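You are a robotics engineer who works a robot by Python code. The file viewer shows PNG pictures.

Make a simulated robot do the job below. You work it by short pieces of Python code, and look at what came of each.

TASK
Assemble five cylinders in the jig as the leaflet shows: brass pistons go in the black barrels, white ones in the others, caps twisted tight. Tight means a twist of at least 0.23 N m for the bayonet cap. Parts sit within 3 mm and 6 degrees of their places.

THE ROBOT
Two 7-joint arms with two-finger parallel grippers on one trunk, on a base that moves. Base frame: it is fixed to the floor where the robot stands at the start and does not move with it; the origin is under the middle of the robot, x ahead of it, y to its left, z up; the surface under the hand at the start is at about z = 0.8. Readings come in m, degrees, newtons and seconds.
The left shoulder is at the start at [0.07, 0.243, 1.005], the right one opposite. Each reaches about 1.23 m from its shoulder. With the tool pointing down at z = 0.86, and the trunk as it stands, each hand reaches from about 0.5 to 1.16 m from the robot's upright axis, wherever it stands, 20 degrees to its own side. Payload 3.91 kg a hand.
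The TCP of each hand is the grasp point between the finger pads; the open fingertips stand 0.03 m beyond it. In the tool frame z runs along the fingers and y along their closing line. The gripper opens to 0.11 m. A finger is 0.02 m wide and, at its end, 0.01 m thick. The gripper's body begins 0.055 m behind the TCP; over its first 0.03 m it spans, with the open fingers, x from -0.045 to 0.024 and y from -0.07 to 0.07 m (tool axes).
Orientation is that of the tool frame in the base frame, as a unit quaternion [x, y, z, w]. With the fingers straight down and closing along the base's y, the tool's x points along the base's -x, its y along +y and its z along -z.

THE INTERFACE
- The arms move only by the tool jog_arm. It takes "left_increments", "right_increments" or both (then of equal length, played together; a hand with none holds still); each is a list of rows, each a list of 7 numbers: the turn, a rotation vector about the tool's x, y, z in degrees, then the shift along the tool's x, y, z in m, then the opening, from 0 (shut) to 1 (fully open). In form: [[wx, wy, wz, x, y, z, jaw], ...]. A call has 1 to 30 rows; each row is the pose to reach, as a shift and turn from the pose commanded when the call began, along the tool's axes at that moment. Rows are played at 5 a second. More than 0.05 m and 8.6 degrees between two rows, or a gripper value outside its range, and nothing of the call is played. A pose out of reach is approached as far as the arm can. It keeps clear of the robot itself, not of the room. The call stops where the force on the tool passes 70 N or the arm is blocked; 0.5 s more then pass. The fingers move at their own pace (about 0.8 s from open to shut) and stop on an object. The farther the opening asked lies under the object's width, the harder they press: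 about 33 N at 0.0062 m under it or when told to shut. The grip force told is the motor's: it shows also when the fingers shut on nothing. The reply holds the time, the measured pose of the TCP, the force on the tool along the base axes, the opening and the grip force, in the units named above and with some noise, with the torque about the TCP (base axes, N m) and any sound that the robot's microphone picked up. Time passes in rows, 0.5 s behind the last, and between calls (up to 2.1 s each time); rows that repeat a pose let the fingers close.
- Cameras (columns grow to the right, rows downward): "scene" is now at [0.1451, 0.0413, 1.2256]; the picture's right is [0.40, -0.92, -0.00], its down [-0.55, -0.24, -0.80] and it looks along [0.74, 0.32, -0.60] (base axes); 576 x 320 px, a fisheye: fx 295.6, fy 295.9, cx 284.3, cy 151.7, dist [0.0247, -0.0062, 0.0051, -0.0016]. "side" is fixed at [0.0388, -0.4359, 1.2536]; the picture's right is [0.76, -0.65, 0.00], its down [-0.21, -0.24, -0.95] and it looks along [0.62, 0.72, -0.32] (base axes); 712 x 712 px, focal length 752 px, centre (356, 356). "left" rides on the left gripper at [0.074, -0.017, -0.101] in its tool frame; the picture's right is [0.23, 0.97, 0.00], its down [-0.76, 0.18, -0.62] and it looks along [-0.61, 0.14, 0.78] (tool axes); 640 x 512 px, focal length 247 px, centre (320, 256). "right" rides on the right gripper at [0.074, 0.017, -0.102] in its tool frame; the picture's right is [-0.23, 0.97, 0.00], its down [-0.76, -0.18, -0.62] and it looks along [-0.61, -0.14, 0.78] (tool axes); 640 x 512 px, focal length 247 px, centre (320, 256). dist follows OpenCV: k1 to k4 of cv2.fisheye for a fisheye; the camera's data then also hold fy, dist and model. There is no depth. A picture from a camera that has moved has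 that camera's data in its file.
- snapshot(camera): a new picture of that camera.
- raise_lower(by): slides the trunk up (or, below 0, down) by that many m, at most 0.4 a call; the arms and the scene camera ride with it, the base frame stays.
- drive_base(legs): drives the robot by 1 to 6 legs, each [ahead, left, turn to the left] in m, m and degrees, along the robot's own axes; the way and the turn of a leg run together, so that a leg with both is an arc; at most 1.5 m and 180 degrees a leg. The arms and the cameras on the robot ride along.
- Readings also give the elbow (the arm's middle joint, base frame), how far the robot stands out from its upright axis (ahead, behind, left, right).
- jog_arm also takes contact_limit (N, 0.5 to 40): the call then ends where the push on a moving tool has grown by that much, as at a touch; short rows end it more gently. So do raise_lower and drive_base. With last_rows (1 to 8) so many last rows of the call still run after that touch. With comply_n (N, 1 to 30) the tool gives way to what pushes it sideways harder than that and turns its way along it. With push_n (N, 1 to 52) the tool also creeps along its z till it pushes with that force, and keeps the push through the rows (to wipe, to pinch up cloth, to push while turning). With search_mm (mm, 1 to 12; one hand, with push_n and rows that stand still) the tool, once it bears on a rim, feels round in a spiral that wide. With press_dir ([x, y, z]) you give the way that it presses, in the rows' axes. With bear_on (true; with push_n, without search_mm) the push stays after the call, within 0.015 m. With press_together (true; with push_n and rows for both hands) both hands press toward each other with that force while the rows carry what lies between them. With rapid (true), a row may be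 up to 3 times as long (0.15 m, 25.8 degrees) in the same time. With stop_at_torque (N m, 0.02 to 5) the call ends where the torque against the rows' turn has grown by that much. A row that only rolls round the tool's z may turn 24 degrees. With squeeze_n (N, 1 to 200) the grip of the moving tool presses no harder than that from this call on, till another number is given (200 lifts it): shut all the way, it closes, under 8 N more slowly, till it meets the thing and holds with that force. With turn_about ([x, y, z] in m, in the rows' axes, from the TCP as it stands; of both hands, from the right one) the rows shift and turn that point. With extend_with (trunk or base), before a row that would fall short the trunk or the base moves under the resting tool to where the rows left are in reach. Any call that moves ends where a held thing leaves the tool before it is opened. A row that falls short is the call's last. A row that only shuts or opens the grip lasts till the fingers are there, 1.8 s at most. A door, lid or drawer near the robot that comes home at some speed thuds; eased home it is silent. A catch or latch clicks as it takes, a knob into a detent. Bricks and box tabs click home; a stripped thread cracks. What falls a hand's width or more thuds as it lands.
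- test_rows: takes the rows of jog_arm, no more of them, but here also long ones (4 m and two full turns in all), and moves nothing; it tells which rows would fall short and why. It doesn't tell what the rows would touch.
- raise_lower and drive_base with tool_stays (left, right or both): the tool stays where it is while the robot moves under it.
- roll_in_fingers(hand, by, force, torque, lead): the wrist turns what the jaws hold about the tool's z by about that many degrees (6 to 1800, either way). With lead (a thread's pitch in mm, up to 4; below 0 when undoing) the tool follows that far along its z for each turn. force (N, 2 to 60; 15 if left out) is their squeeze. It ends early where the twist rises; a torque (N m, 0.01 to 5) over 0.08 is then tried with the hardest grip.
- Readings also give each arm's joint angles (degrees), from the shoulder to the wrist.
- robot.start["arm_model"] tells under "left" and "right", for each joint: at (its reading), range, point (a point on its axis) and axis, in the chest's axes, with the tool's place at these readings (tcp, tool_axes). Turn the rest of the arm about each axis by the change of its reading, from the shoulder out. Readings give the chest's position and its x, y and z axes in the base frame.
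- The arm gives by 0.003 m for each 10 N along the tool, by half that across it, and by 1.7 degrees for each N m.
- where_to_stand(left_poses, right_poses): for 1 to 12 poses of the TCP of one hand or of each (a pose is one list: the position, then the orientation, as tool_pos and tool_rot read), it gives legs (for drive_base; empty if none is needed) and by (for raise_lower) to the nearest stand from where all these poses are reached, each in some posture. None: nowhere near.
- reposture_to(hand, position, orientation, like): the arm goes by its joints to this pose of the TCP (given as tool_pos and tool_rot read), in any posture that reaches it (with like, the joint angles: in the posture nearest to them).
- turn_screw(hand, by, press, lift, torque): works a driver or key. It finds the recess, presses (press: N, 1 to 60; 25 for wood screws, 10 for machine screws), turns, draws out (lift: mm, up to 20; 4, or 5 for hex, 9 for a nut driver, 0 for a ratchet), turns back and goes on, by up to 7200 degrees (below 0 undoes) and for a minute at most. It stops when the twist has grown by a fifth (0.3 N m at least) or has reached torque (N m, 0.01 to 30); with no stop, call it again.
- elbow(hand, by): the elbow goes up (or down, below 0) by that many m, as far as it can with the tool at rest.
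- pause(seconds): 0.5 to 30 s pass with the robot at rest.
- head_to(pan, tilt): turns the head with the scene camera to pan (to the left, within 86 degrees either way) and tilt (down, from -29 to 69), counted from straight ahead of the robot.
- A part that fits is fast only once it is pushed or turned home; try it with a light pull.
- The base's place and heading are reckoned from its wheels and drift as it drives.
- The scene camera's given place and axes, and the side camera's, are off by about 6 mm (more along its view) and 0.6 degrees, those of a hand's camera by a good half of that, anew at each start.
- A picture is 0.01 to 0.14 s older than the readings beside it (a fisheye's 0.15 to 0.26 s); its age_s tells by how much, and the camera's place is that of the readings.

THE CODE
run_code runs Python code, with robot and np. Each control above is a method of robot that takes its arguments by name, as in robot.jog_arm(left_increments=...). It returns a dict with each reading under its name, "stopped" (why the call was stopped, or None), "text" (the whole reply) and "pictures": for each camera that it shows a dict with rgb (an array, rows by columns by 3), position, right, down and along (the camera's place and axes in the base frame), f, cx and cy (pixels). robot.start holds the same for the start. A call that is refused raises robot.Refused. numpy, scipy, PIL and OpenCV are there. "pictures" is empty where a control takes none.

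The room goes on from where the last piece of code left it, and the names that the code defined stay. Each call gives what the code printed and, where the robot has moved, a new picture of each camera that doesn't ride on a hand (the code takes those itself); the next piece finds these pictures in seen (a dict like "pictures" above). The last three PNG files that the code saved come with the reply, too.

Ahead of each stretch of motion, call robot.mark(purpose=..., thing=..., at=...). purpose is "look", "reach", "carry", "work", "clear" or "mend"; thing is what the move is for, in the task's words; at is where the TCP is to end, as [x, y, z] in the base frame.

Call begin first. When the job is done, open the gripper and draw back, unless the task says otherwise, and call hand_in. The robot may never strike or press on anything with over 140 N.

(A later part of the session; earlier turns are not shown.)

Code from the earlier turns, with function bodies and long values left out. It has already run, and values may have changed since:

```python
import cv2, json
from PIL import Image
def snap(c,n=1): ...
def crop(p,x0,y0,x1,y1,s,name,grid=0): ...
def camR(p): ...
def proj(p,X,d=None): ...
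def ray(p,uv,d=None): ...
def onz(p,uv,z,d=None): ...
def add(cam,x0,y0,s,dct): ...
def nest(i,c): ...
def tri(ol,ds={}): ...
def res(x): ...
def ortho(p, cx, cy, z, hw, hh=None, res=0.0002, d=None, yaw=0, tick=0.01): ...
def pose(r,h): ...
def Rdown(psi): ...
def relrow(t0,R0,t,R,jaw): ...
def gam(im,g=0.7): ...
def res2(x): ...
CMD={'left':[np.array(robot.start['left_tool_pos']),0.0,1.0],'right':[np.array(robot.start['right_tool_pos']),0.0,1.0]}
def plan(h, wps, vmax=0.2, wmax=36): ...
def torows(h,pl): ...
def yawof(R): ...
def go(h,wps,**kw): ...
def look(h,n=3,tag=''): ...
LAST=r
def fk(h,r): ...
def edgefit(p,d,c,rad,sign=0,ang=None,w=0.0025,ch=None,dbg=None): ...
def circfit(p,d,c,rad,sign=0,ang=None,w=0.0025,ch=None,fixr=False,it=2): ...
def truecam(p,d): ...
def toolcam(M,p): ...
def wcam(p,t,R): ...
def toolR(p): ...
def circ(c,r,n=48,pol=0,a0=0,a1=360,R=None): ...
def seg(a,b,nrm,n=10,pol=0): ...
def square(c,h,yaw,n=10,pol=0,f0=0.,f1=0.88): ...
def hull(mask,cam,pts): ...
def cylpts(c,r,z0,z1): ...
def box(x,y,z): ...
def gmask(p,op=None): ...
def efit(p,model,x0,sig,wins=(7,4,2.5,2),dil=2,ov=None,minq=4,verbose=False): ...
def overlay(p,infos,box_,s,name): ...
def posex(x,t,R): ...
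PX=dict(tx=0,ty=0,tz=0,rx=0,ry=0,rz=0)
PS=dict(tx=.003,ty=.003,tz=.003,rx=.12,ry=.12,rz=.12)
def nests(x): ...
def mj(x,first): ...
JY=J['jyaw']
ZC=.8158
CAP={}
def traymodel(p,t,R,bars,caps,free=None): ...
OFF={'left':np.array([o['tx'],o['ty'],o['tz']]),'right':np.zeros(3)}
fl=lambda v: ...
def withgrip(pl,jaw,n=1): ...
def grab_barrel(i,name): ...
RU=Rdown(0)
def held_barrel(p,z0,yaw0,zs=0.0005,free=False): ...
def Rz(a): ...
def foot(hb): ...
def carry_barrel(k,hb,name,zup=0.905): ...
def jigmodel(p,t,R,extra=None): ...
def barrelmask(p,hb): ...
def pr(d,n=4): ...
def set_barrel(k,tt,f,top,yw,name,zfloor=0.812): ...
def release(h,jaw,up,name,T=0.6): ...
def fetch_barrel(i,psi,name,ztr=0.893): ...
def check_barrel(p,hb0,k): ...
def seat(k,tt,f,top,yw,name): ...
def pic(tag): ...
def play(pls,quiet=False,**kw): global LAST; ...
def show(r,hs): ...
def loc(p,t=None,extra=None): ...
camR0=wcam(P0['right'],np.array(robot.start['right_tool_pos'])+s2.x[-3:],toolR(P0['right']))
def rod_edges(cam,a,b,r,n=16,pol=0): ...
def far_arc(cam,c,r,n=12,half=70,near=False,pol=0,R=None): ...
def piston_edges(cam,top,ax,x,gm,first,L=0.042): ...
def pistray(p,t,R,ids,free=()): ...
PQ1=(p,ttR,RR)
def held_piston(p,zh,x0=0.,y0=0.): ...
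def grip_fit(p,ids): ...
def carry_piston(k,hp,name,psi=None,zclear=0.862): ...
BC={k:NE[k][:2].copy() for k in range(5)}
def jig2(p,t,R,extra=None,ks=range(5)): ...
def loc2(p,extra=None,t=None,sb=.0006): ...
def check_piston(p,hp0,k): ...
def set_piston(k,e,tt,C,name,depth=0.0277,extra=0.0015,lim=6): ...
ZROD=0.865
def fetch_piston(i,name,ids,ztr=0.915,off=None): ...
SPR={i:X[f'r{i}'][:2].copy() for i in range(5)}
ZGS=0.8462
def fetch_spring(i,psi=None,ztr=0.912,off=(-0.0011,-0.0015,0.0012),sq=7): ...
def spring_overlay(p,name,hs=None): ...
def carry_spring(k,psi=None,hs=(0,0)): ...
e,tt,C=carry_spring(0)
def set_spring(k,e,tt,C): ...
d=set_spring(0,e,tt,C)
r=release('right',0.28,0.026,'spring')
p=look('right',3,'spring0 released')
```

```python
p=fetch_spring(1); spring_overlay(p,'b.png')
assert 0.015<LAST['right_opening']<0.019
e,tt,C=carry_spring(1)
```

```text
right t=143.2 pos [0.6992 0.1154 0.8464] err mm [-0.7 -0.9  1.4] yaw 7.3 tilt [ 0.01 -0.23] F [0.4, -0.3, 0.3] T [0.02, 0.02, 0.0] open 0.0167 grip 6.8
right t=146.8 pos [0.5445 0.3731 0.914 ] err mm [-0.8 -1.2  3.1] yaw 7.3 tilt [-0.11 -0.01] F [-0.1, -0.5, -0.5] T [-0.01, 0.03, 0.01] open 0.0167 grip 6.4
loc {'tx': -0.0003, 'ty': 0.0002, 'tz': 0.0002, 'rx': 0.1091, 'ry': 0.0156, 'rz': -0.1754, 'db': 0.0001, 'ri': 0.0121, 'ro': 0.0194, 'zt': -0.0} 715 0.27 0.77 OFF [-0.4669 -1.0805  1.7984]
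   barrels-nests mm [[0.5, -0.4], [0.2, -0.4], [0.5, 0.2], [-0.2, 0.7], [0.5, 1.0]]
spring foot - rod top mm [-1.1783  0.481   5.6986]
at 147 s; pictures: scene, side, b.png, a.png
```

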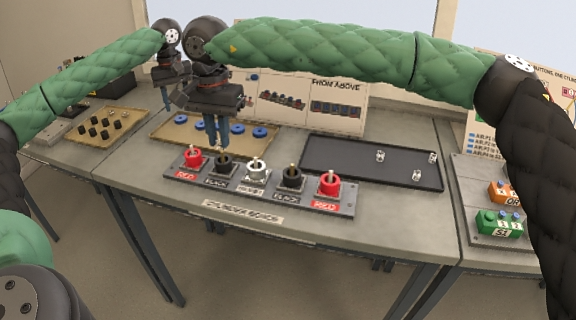

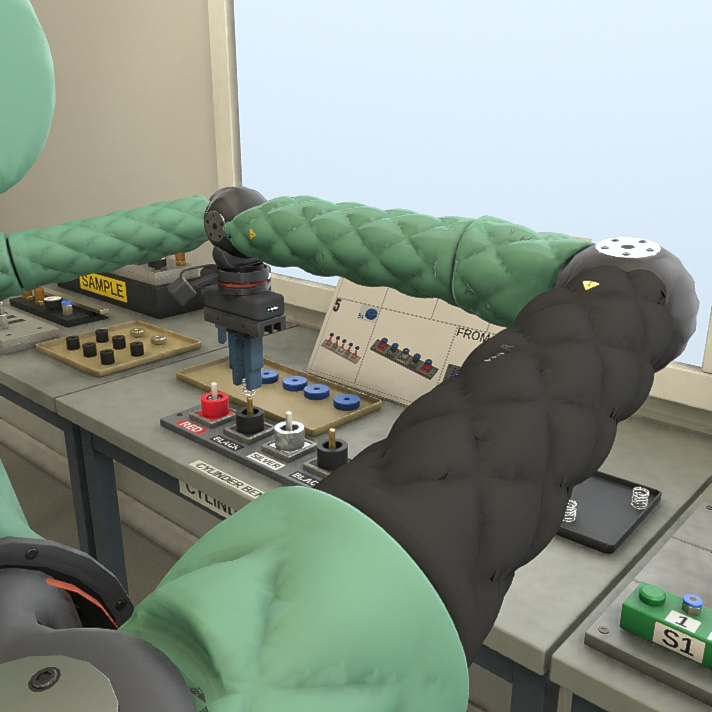

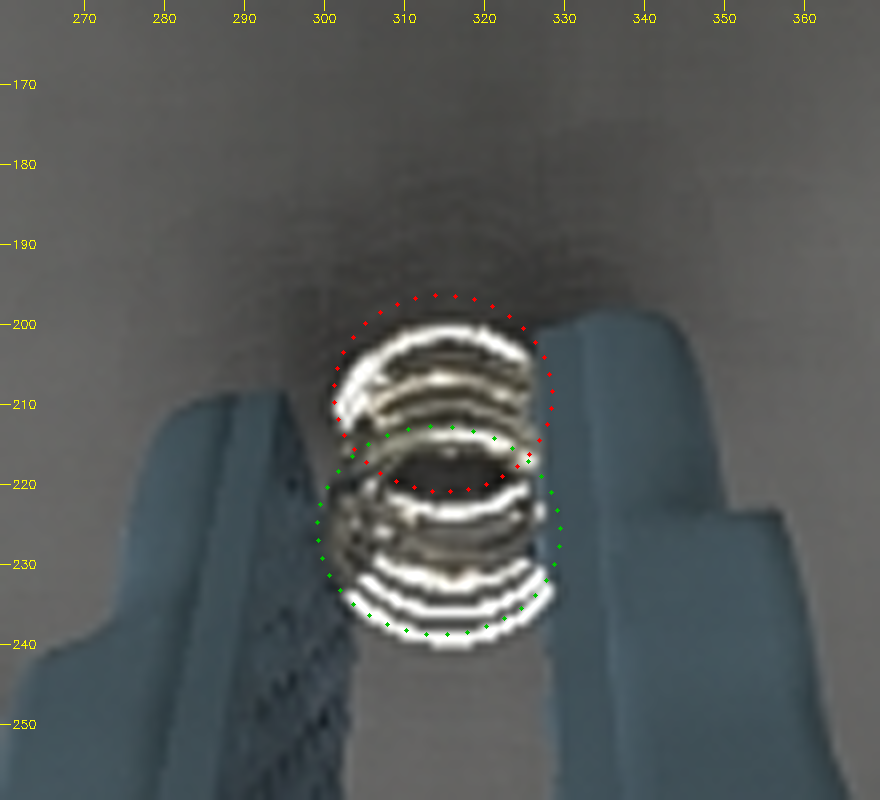

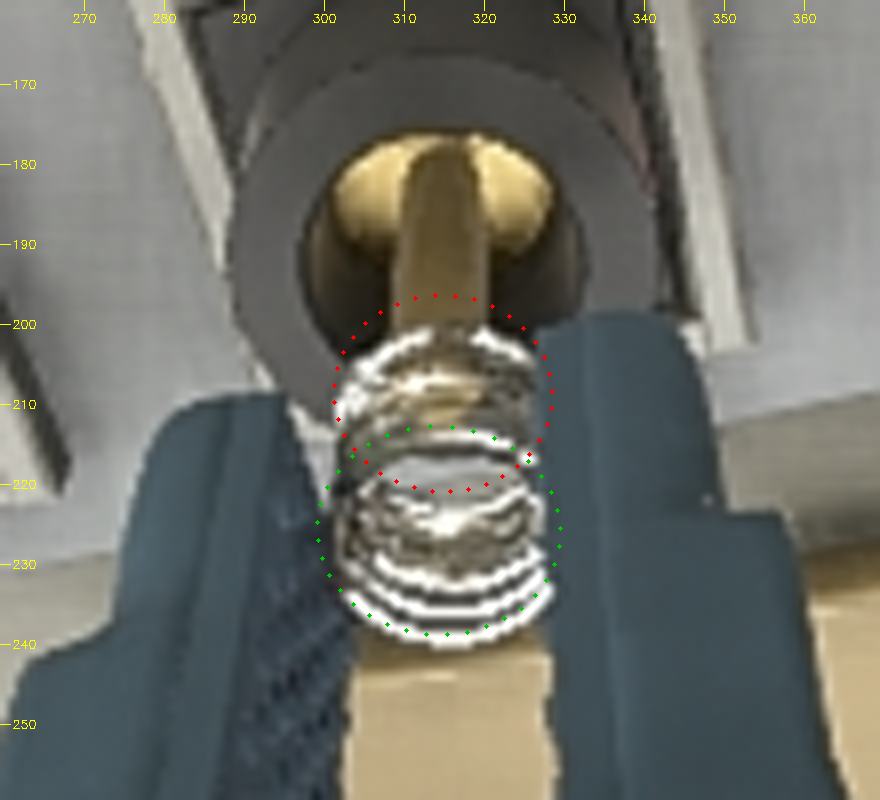

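```python
def spring_x(p):
    g=p['rgb'][190:250,312:319].astype(float).mean((1,2)); i=np.where(g>150)[0]
    mid=190+(i[0]+i[-1]+1)/2; print('spring rows',190+i[0],190+i[-1]+1); return (mid-218.0)*0.00068
print(spring_x(pic('r0 held')),spring_x(pic('r1 held')))
def put_spring(k,e,tt,C):
    d=set_spring(k,e,tt,C); assert d>-0.003
    release('right',0.28,0.026,'spring')
    p=look('right',3,f'spring{k} released'); crop(gam(p['rgb'],.7),260,150,370,240,6,'c.png',20)
def next_spring(i,k,**kw):
    p=fetch_spring(i,**kw); sx=spring_x(p); print('x in hand',sx); spring_overlay(p,'b.png',dict(x=sx,y=0))
    assert 0.015<LAST['right_opening']<0.019 and abs(sx)<0.004
    return carry_spring(k,hs=(sx,0))
put_spring(1,e+[0.0013,0.0002,0],tt,C)
e,tt,C=next_spring(2,2)
```

```text
spring rows 199 239
spring rows 201 241
0.00068 0.00204
right t=149.1 pos [0.5448 0.3724 0.8763] err mm [-0.4 -1.3  1.1] yaw 7.3 tilt [-0.11 -0.01] F [0.8, 0.5, 0.0] T [0.03, -0.03, -0.01] open 0.0167 grip 6.2
sank 0.03770000000000007 of 0.035698392796523204
right t=155.7 pos [0.738  0.0595 0.8467] err mm [ 0.2 -1.8  1.7] yaw 7.5 tilt [-0.1  -0.24] F [0.6, -0.6, 1.1] T [0.05, -0.04, -0.03] open 0.017 grip 9.7
spring rows 199 239
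x in hand 0.00068
right t=159.2 pos [0.5555 0.2953 0.9129] err mm [-0.2 -1.6  2. ] yaw 7.3 tilt [-0.21 -0.36] F [-0.2, 0.0, 0.4] T [0.04, 0.02, 0.03] open 0.017 grip 9.1
loc {'tx': 0.0002, 'ty': -0.0004, 'tz': 0.0005, 'rx': -0.0349, 'ry': -0.0207, 'rz': -0.1942, 'db': 0.0001, 'ri': 0.012, 'ro': 0.0194, 'zt': -0.0001} 740 0.24 0.78 OFF [-0.0134 -1.7013  2.0601]
   barrels-nests mm [[0.5, -0.8], [-0.4, -0.6], [0.6, 0.1], [-0.3, 0.7], [0.4, 0.8]]
spring foot - rod top mm [-0.0502 -0.7872  5.9579]
at 159 s; pictures: scene, side, c.png, b.png, a.png
```

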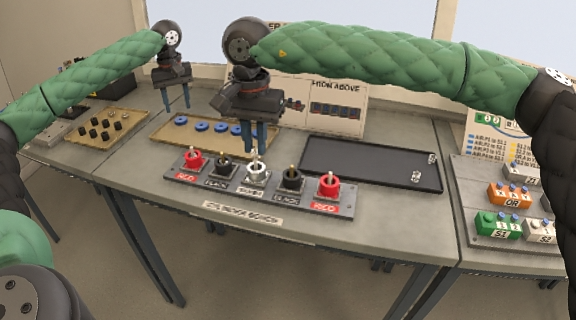

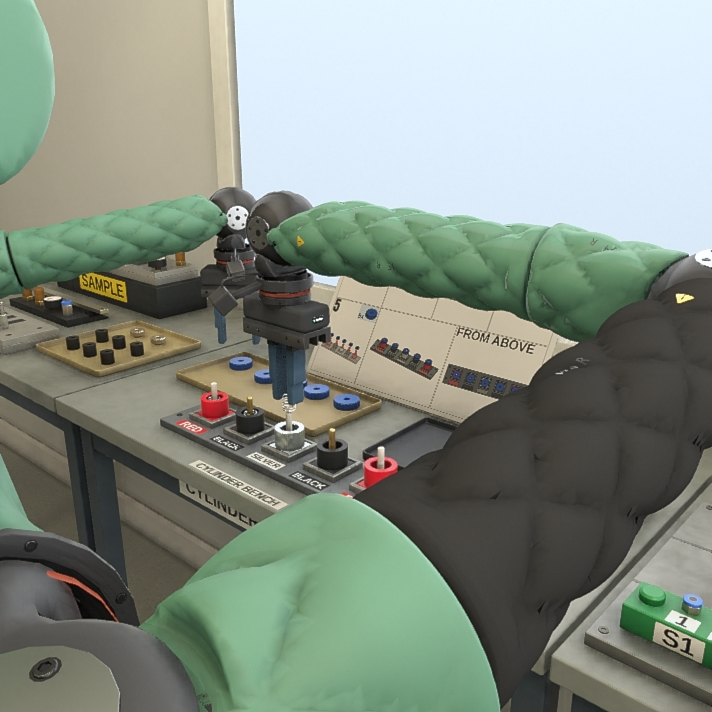

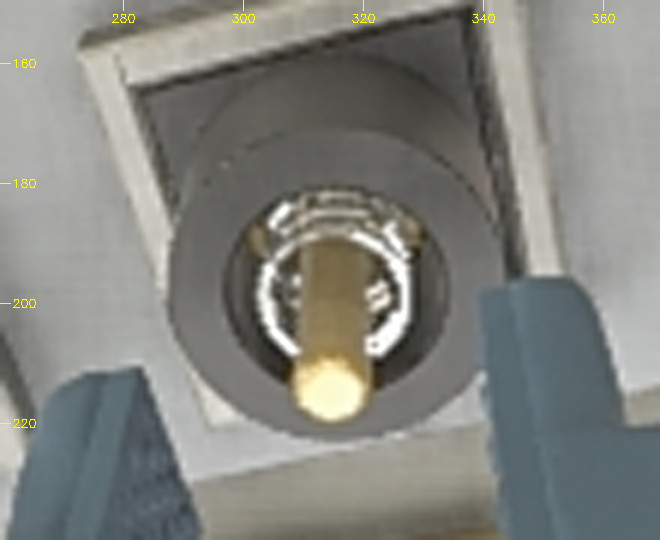

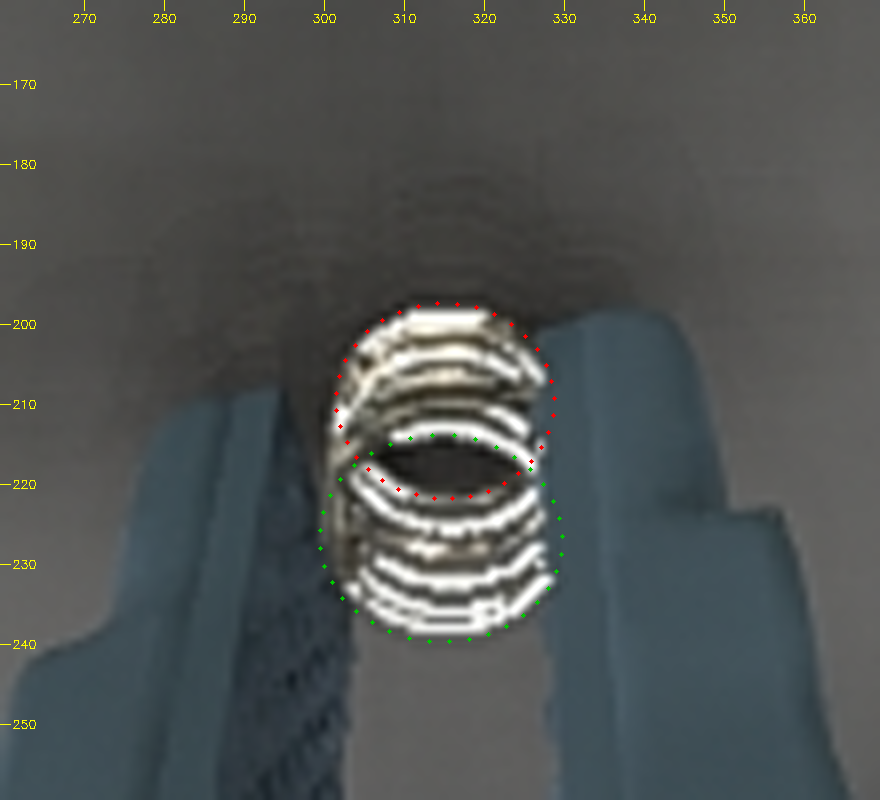

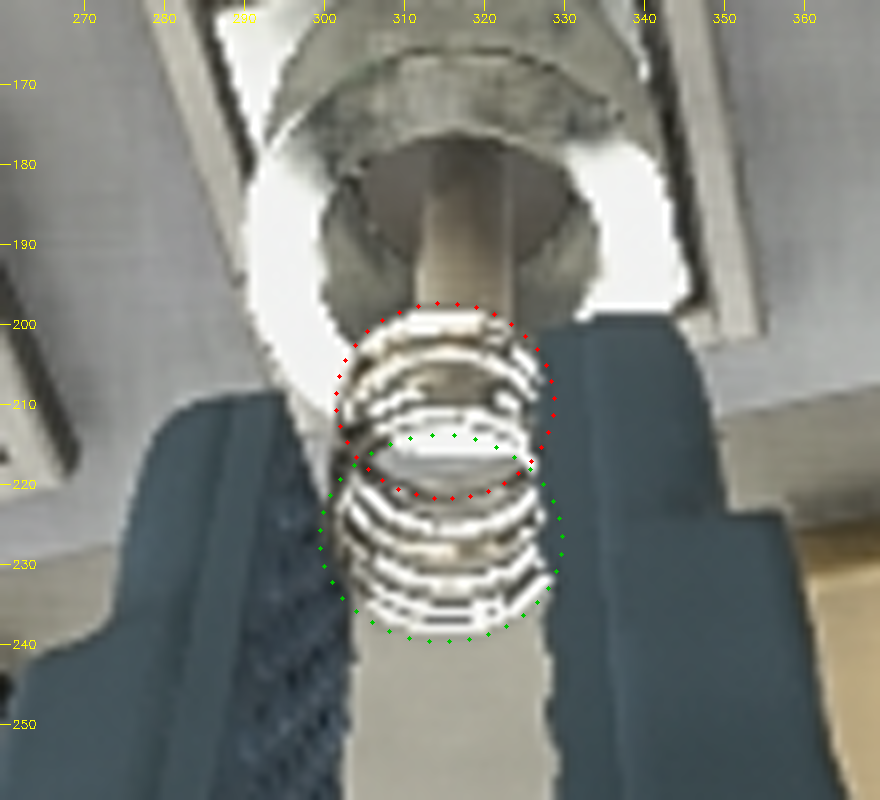

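```python
put_spring(2,e+[-0.0003,-0.0007,0],tt,C)
e,tt,C=next_spring(3,3)
```

```text
right t=161.3 pos [0.5562 0.2964 0.8772] err mm [ 0.2 -1.6  2.3] yaw 7.5 tilt [-0.22 -0.13] F [-0.5, 0.0, 0.4] T [0.01, -0.02, 0.01] open 0.017 grip 9.7
sank 0.035700000000000065 of 0.03596007713443938
right t=168.2 pos [ 0.7008 -0.0326  0.8476] err mm [ 1.3 -0.8  2.6] yaw 7.5 tilt [ 0.03 -0.46] F [0.3, 0.1, 1.7] T [-0.02, 0.0, 0.0] open 0.0164 grip 9.9
spring rows 199 239
x in hand 0.00068
right t=171.6 pos [0.5638 0.2195 0.9122] err mm [-0.7 -0.9  1.3] yaw 7.3 tilt [-0.22 -0.13] F [-0.7, -0.7, 0.2] T [-0.04, -0.02, -0.02] open 0.0164 grip 9.6
loc {'tx': -0.0004, 'ty': 0.0007, 'tz': 0.0005, 'rx': -0.0288, 'ry': -0.016, 'rz': -0.194, 'db': 0.0001, 'ri': 0.0121, 'ro': 0.0194, 'zt': -0.0} 609 0.33 0.74 OFF [-0.6465 -0.6273  2.0966]
   barrels-nests mm [[-0.0, -0.3], [-0.3, -0.9], [0.8, -0.2], [0.4, 0.7], [0.3, 0.6]]
spring foot - rod top mm [-1.6973  0.6519  5.9947]
at 172 s; pictures: scene, side, c.png, b.png, a.png
```

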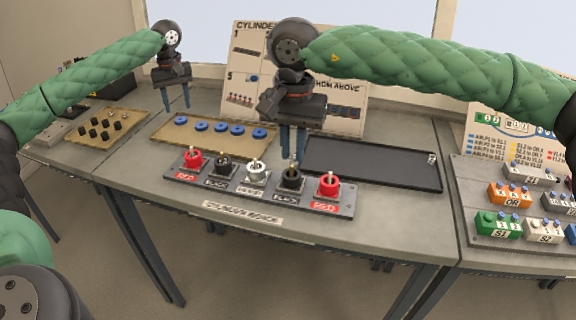

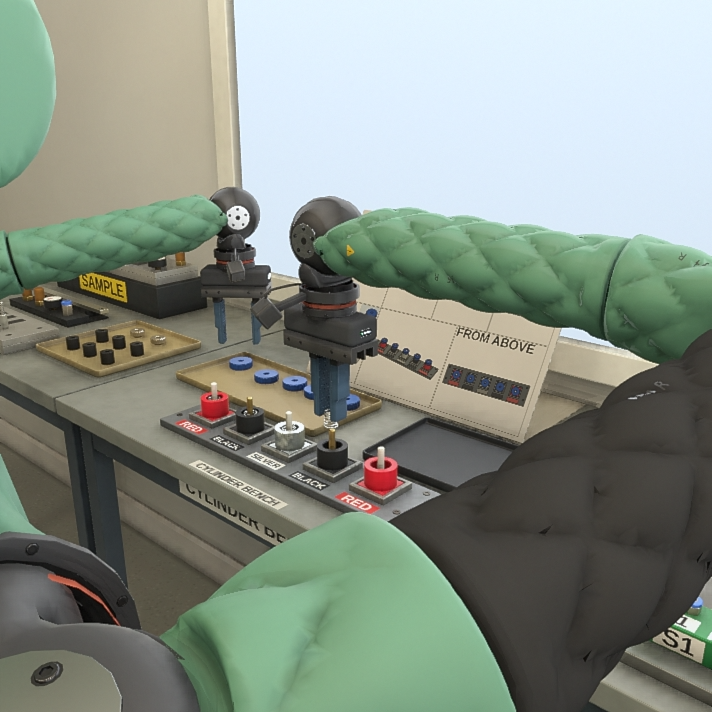

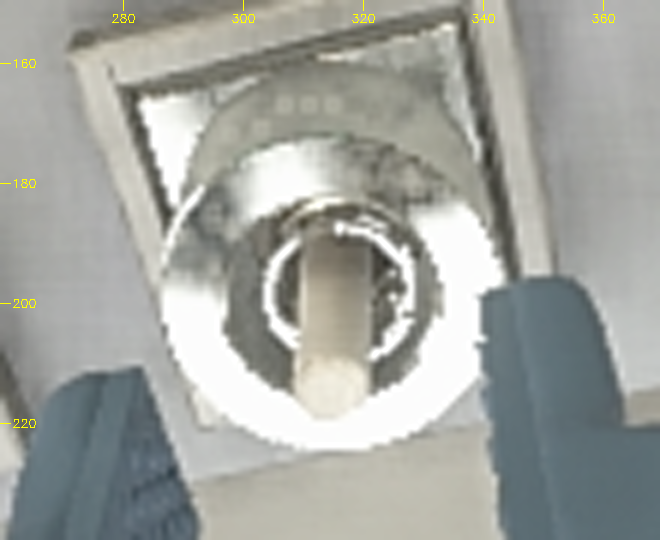

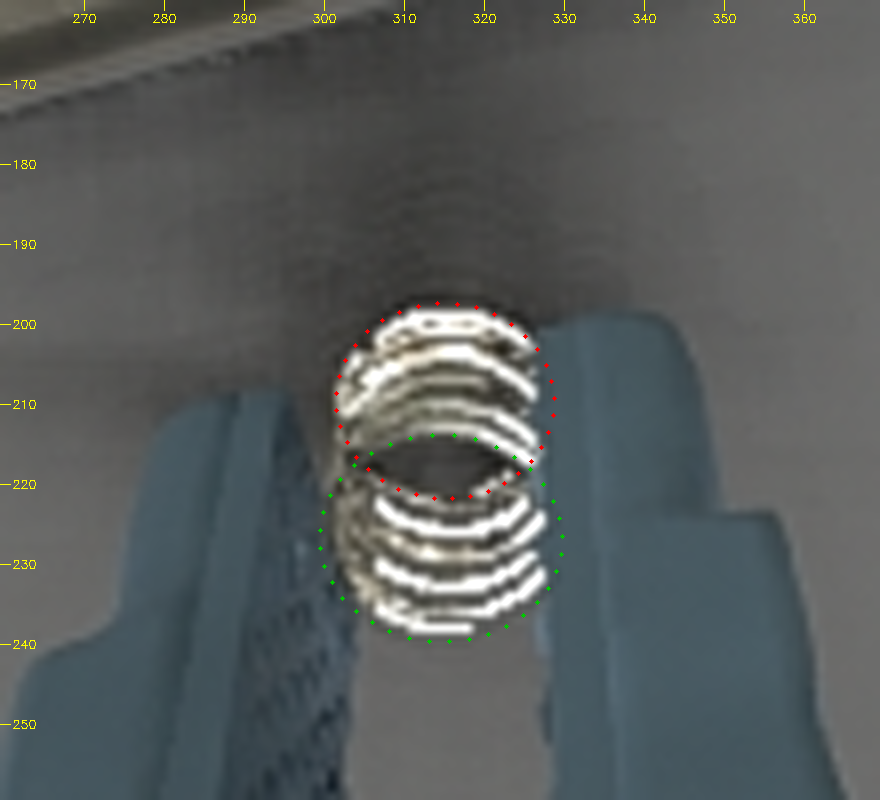

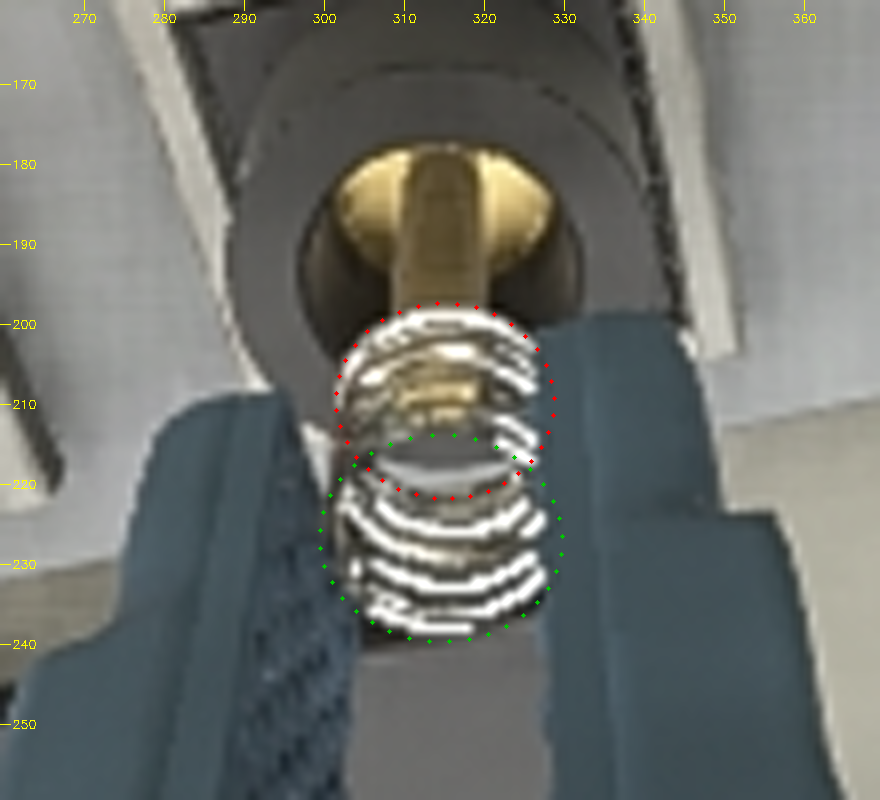

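```python
put_spring(3,e+[0.0004,0,0],tt,C)
vs=[camR0,wcam(PQ1[0],PQ1[1],PQ1[2]),wcam(pic('q2 held'),pic('q2 held')['tt'],pic('q2 held')['RR'])]
ps=snap('side',4)
rows=[]
for z in (0.810,0.813,0.816):
    rows.append(np.hstack([ortho(dict(c,rgb=gam(c['rgb'])),0.69,-0.075,z,0.035,0.035,res=0.00016,yaw=JY) for c in vs]))
Image.fromarray(np.vstack(rows)).save('a.png')
```

```text
right t=173.8 pos [0.5659 0.219  0.8752] err mm [ 0.4 -0.9  0.3] yaw 7.3 tilt [-0.22 -0.13] F [-0.2, -0.2, 0.7] T [0.03, -0.02, 0.02] open 0.0164 grip 9.5
sank 0.03700000000000003 of 0.03599662245702018
at 175 s; pictures: scene, side, c.png, a.png
```

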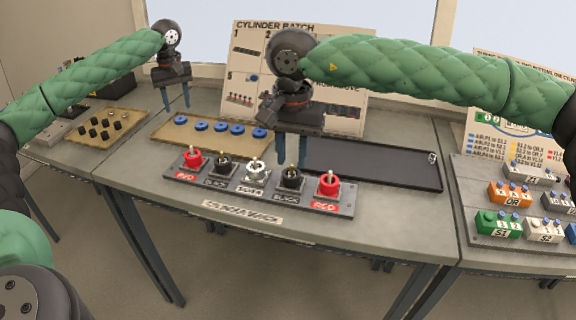

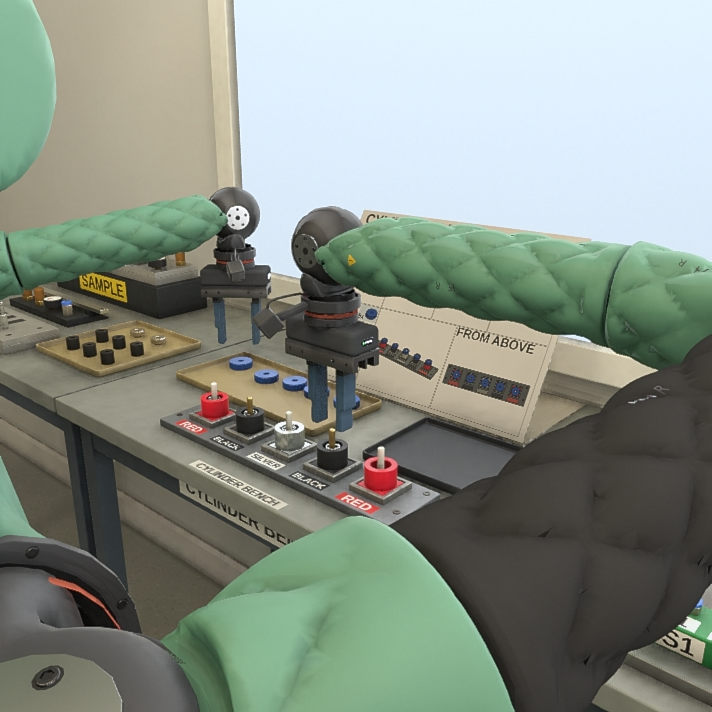

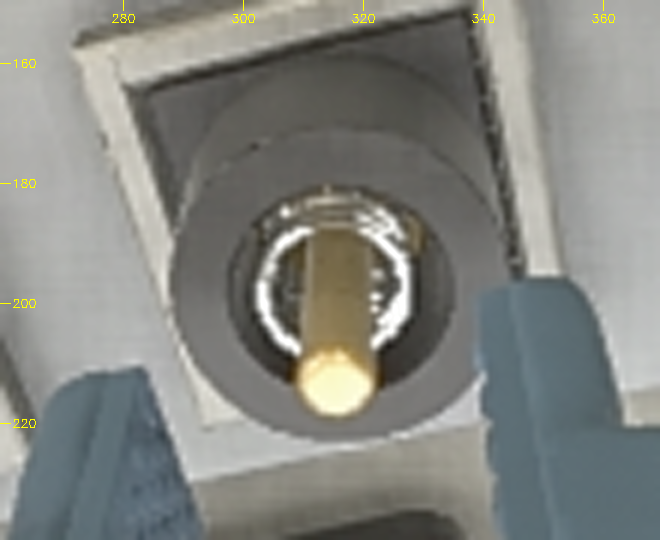

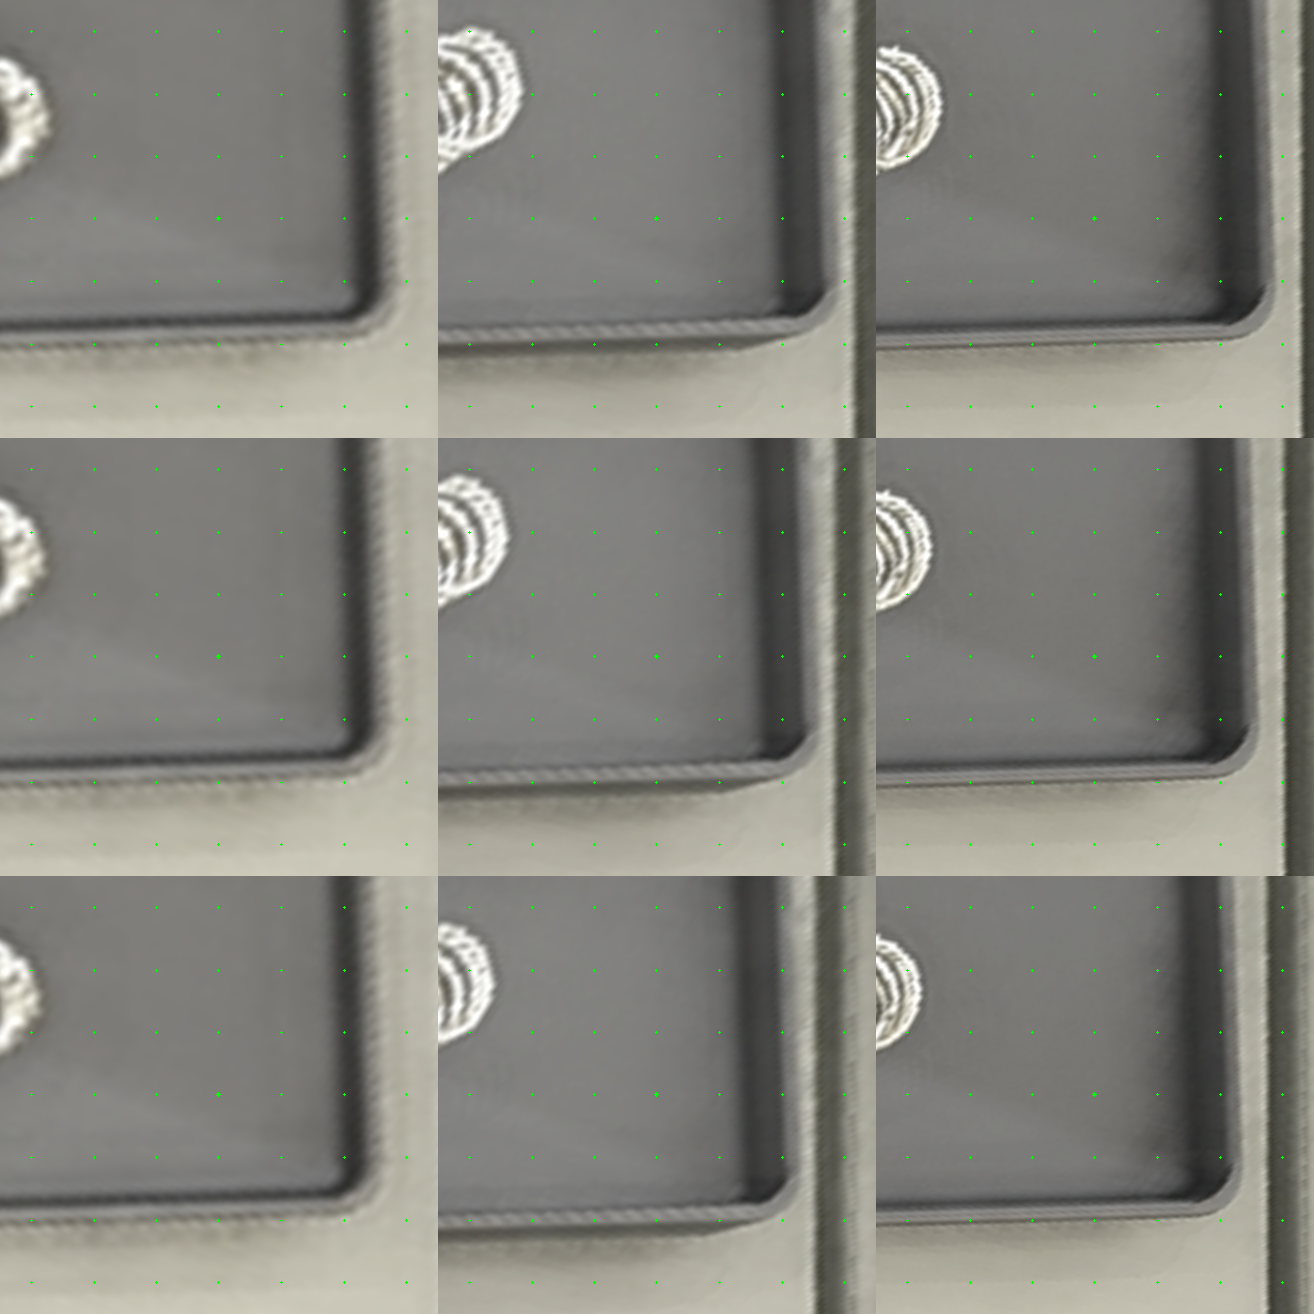

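```python
e,tt,C=next_spring(4,4)
```

```text
right t=180.5 pos [ 0.7849 -0.0712  0.8477] err mm [-0.8 -1.5  2.7] yaw 7.5 tilt [ 0.01 -0.23] F [0.0, 0.1, -0.2] T [0.0, -0.02, 0.02] open 0.0173 grip 8.0
spring rows 201 241
x in hand 0.00204
right t=184.0 pos [0.5736 0.1411 0.9125] err mm [-0.4 -1.5  1.6] yaw 7.2 tilt [ 0.01 -0.23] F [-0.2, 0.1, 0.0] T [0.05, 0.0, 0.02] open 0.0171 grip 8.3
loc {'tx': -0.0005, 'ty': 0.0003, 'tz': -0.0, 'rx': 0.0197, 'ry': 0.0216, 'rz': -0.12, 'db': 0.0, 'ri': 0.0122, 'ro': 0.0194, 'zt': -0.0} 465 0.27 0.71 OFF [-0.719  -0.9537  1.5743]
   barrels-nests mm [[-0.0, -0.3], [-0.6, -0.2], [0.6, -0.3], [-0.2, 0.6], [0.2, 0.5]]
spring foot - rod top mm [-0.6569  0.1469  5.471 ]
at 184 s; pictures: scene, side, b.png, a.png
```

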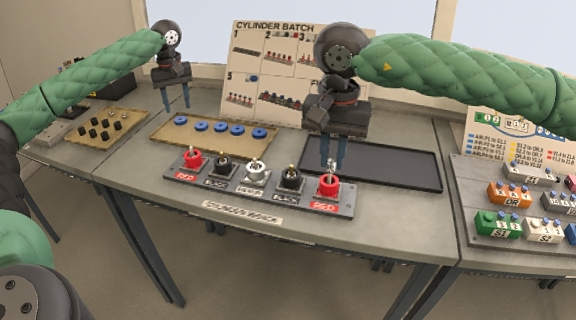

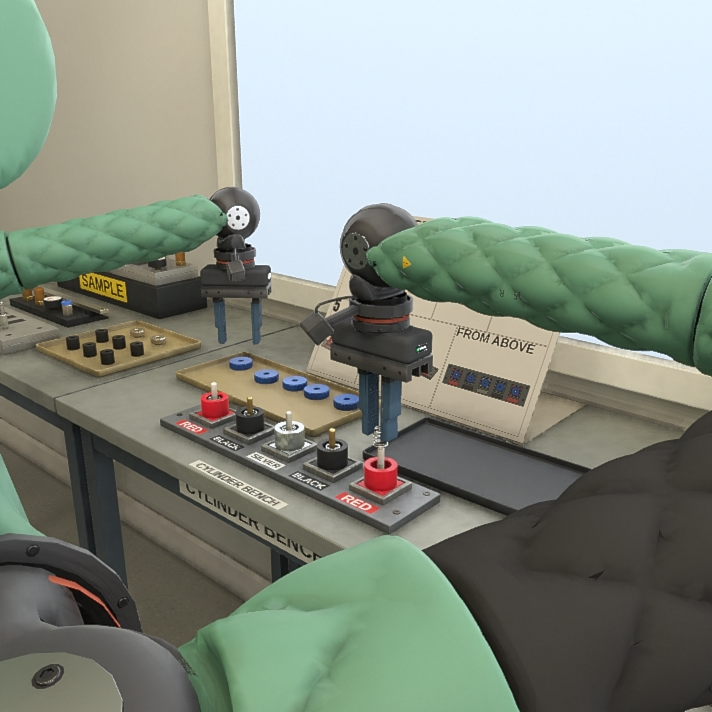

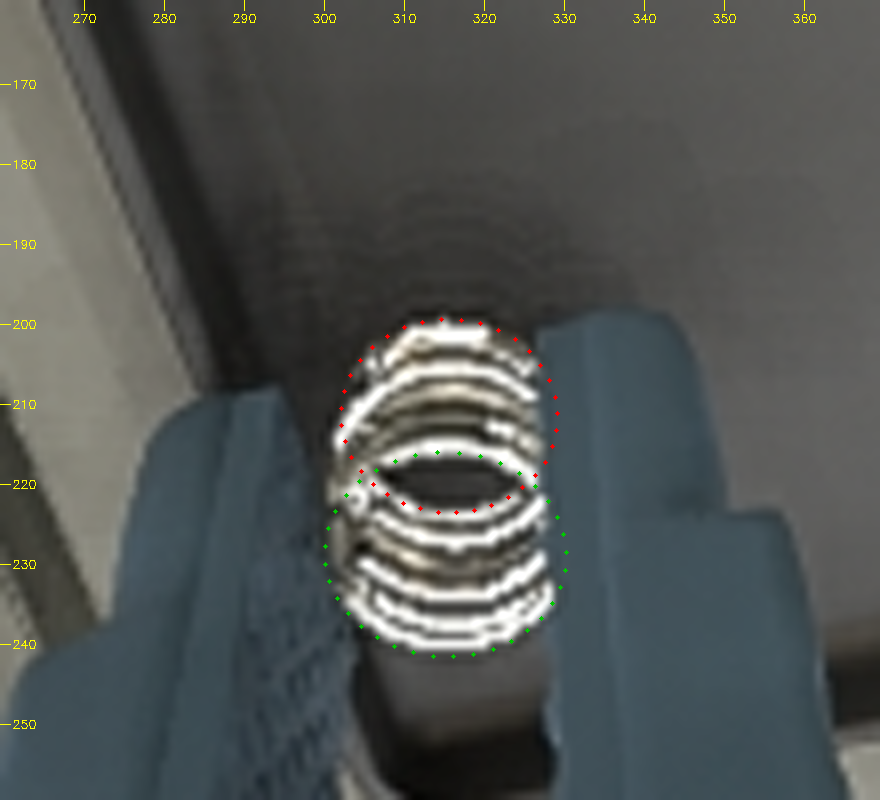

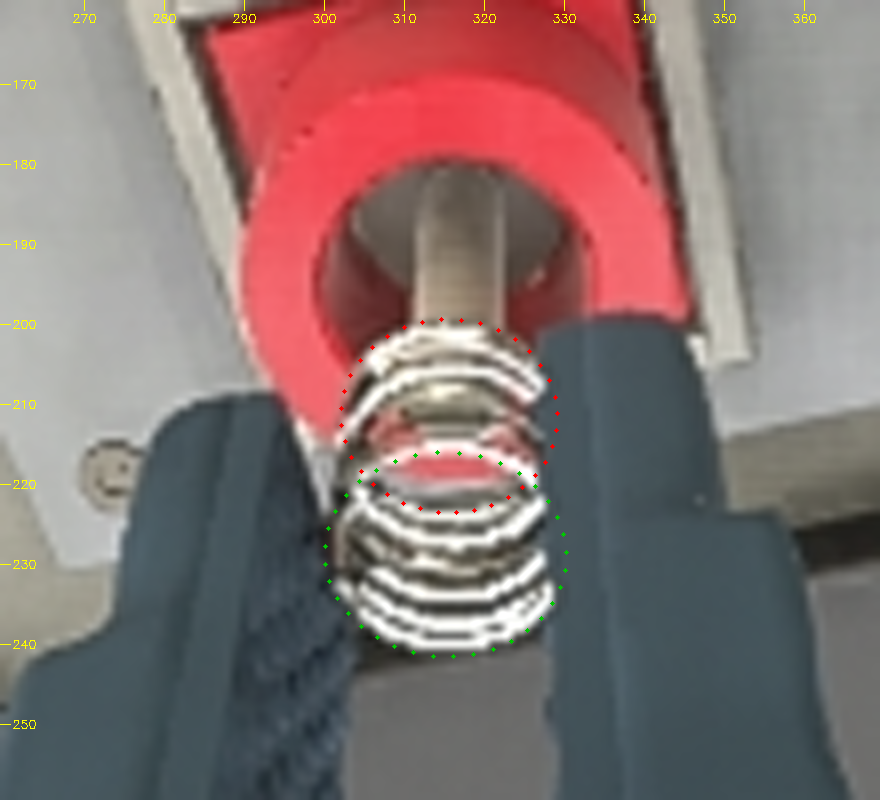

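```python
put_spring(4,e+[0,-0.0005,0],tt,C)
pc=look('left',4,'c0 hover')
def capmodel(p,t,R,caps,zc=None):
    gm=gmask(p)
    def m(x,first):
        cam=wcam(p,*posex(x,t,R)); gs=[]
        for i in caps:
            c=np.array([CAP[i]['x']+x.get(f'x{i}',0),CAP[i]['y']+x.get(f'y{i}',0),ZC]); gs+=[(circ(c-[0,0,.0003],x['ri'],32,1),gm),(circ(c,x['rc'],48,0),gm)]
        return cam,gs
    return m
OFF['left']=np.array([-0.0018,-0.002,0.0045])
o,inf=efit(pc,capmodel(pc,CMD['left'][0]+OFF['left'],toolR(pc),[0,1,2]),dict(PX,ri=.0047,rc=.0195),dict(PS,ri=.0002,rc=.0002))
print(pr(o),inf['n'],inf['med'],inf['inl'],pr(inf['sd'])); print(LAST['left_tool_pos'],CMD['left'])
overlay(pc,[inf],(180,0,420,260),5,'a.png')
ps=snap('side',6); crop(gam(ps['rgb'],.8),190,345,410,505,7,'b.png',20);
```

```text
right t=186.2 pos [0.5736 0.1413 0.8757] err mm [-0.9 -1.6  0.3] yaw 7.5 tilt [-0.1  -0.24] F [0.2, 0.3, -0.1] T [-0.01, -0.03, 0.0] open 0.0171 grip 8.9
sank 0.036799999999999944 of 0.03547432878698631
{'tx': 0.0, 'ty': 0.0, 'tz': -0.0005, 'rx': -0.0403, 'ry': 0.0038, 'rz': 0.0689, 'ri': 0.0051, 'rc': 0.0196} 170 0.22811205376818858 0.8588235294117647 {'tx': 0.0002, 'ty': 0.0001, 'tz': 0.0002, 'rx': 0.1064, 'ry': 0.1188, 'rz': 0.0602, 'ri': 0.0001, 'rc': 0.0}
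[0.6918, 0.6284, 0.8794] [array([0.694 , 0.6313, 0.875 ]), np.float64(45.0), np.float64(0.43)]
at 188 s; pictures: scene, side, c.png, a.png, b.png
```

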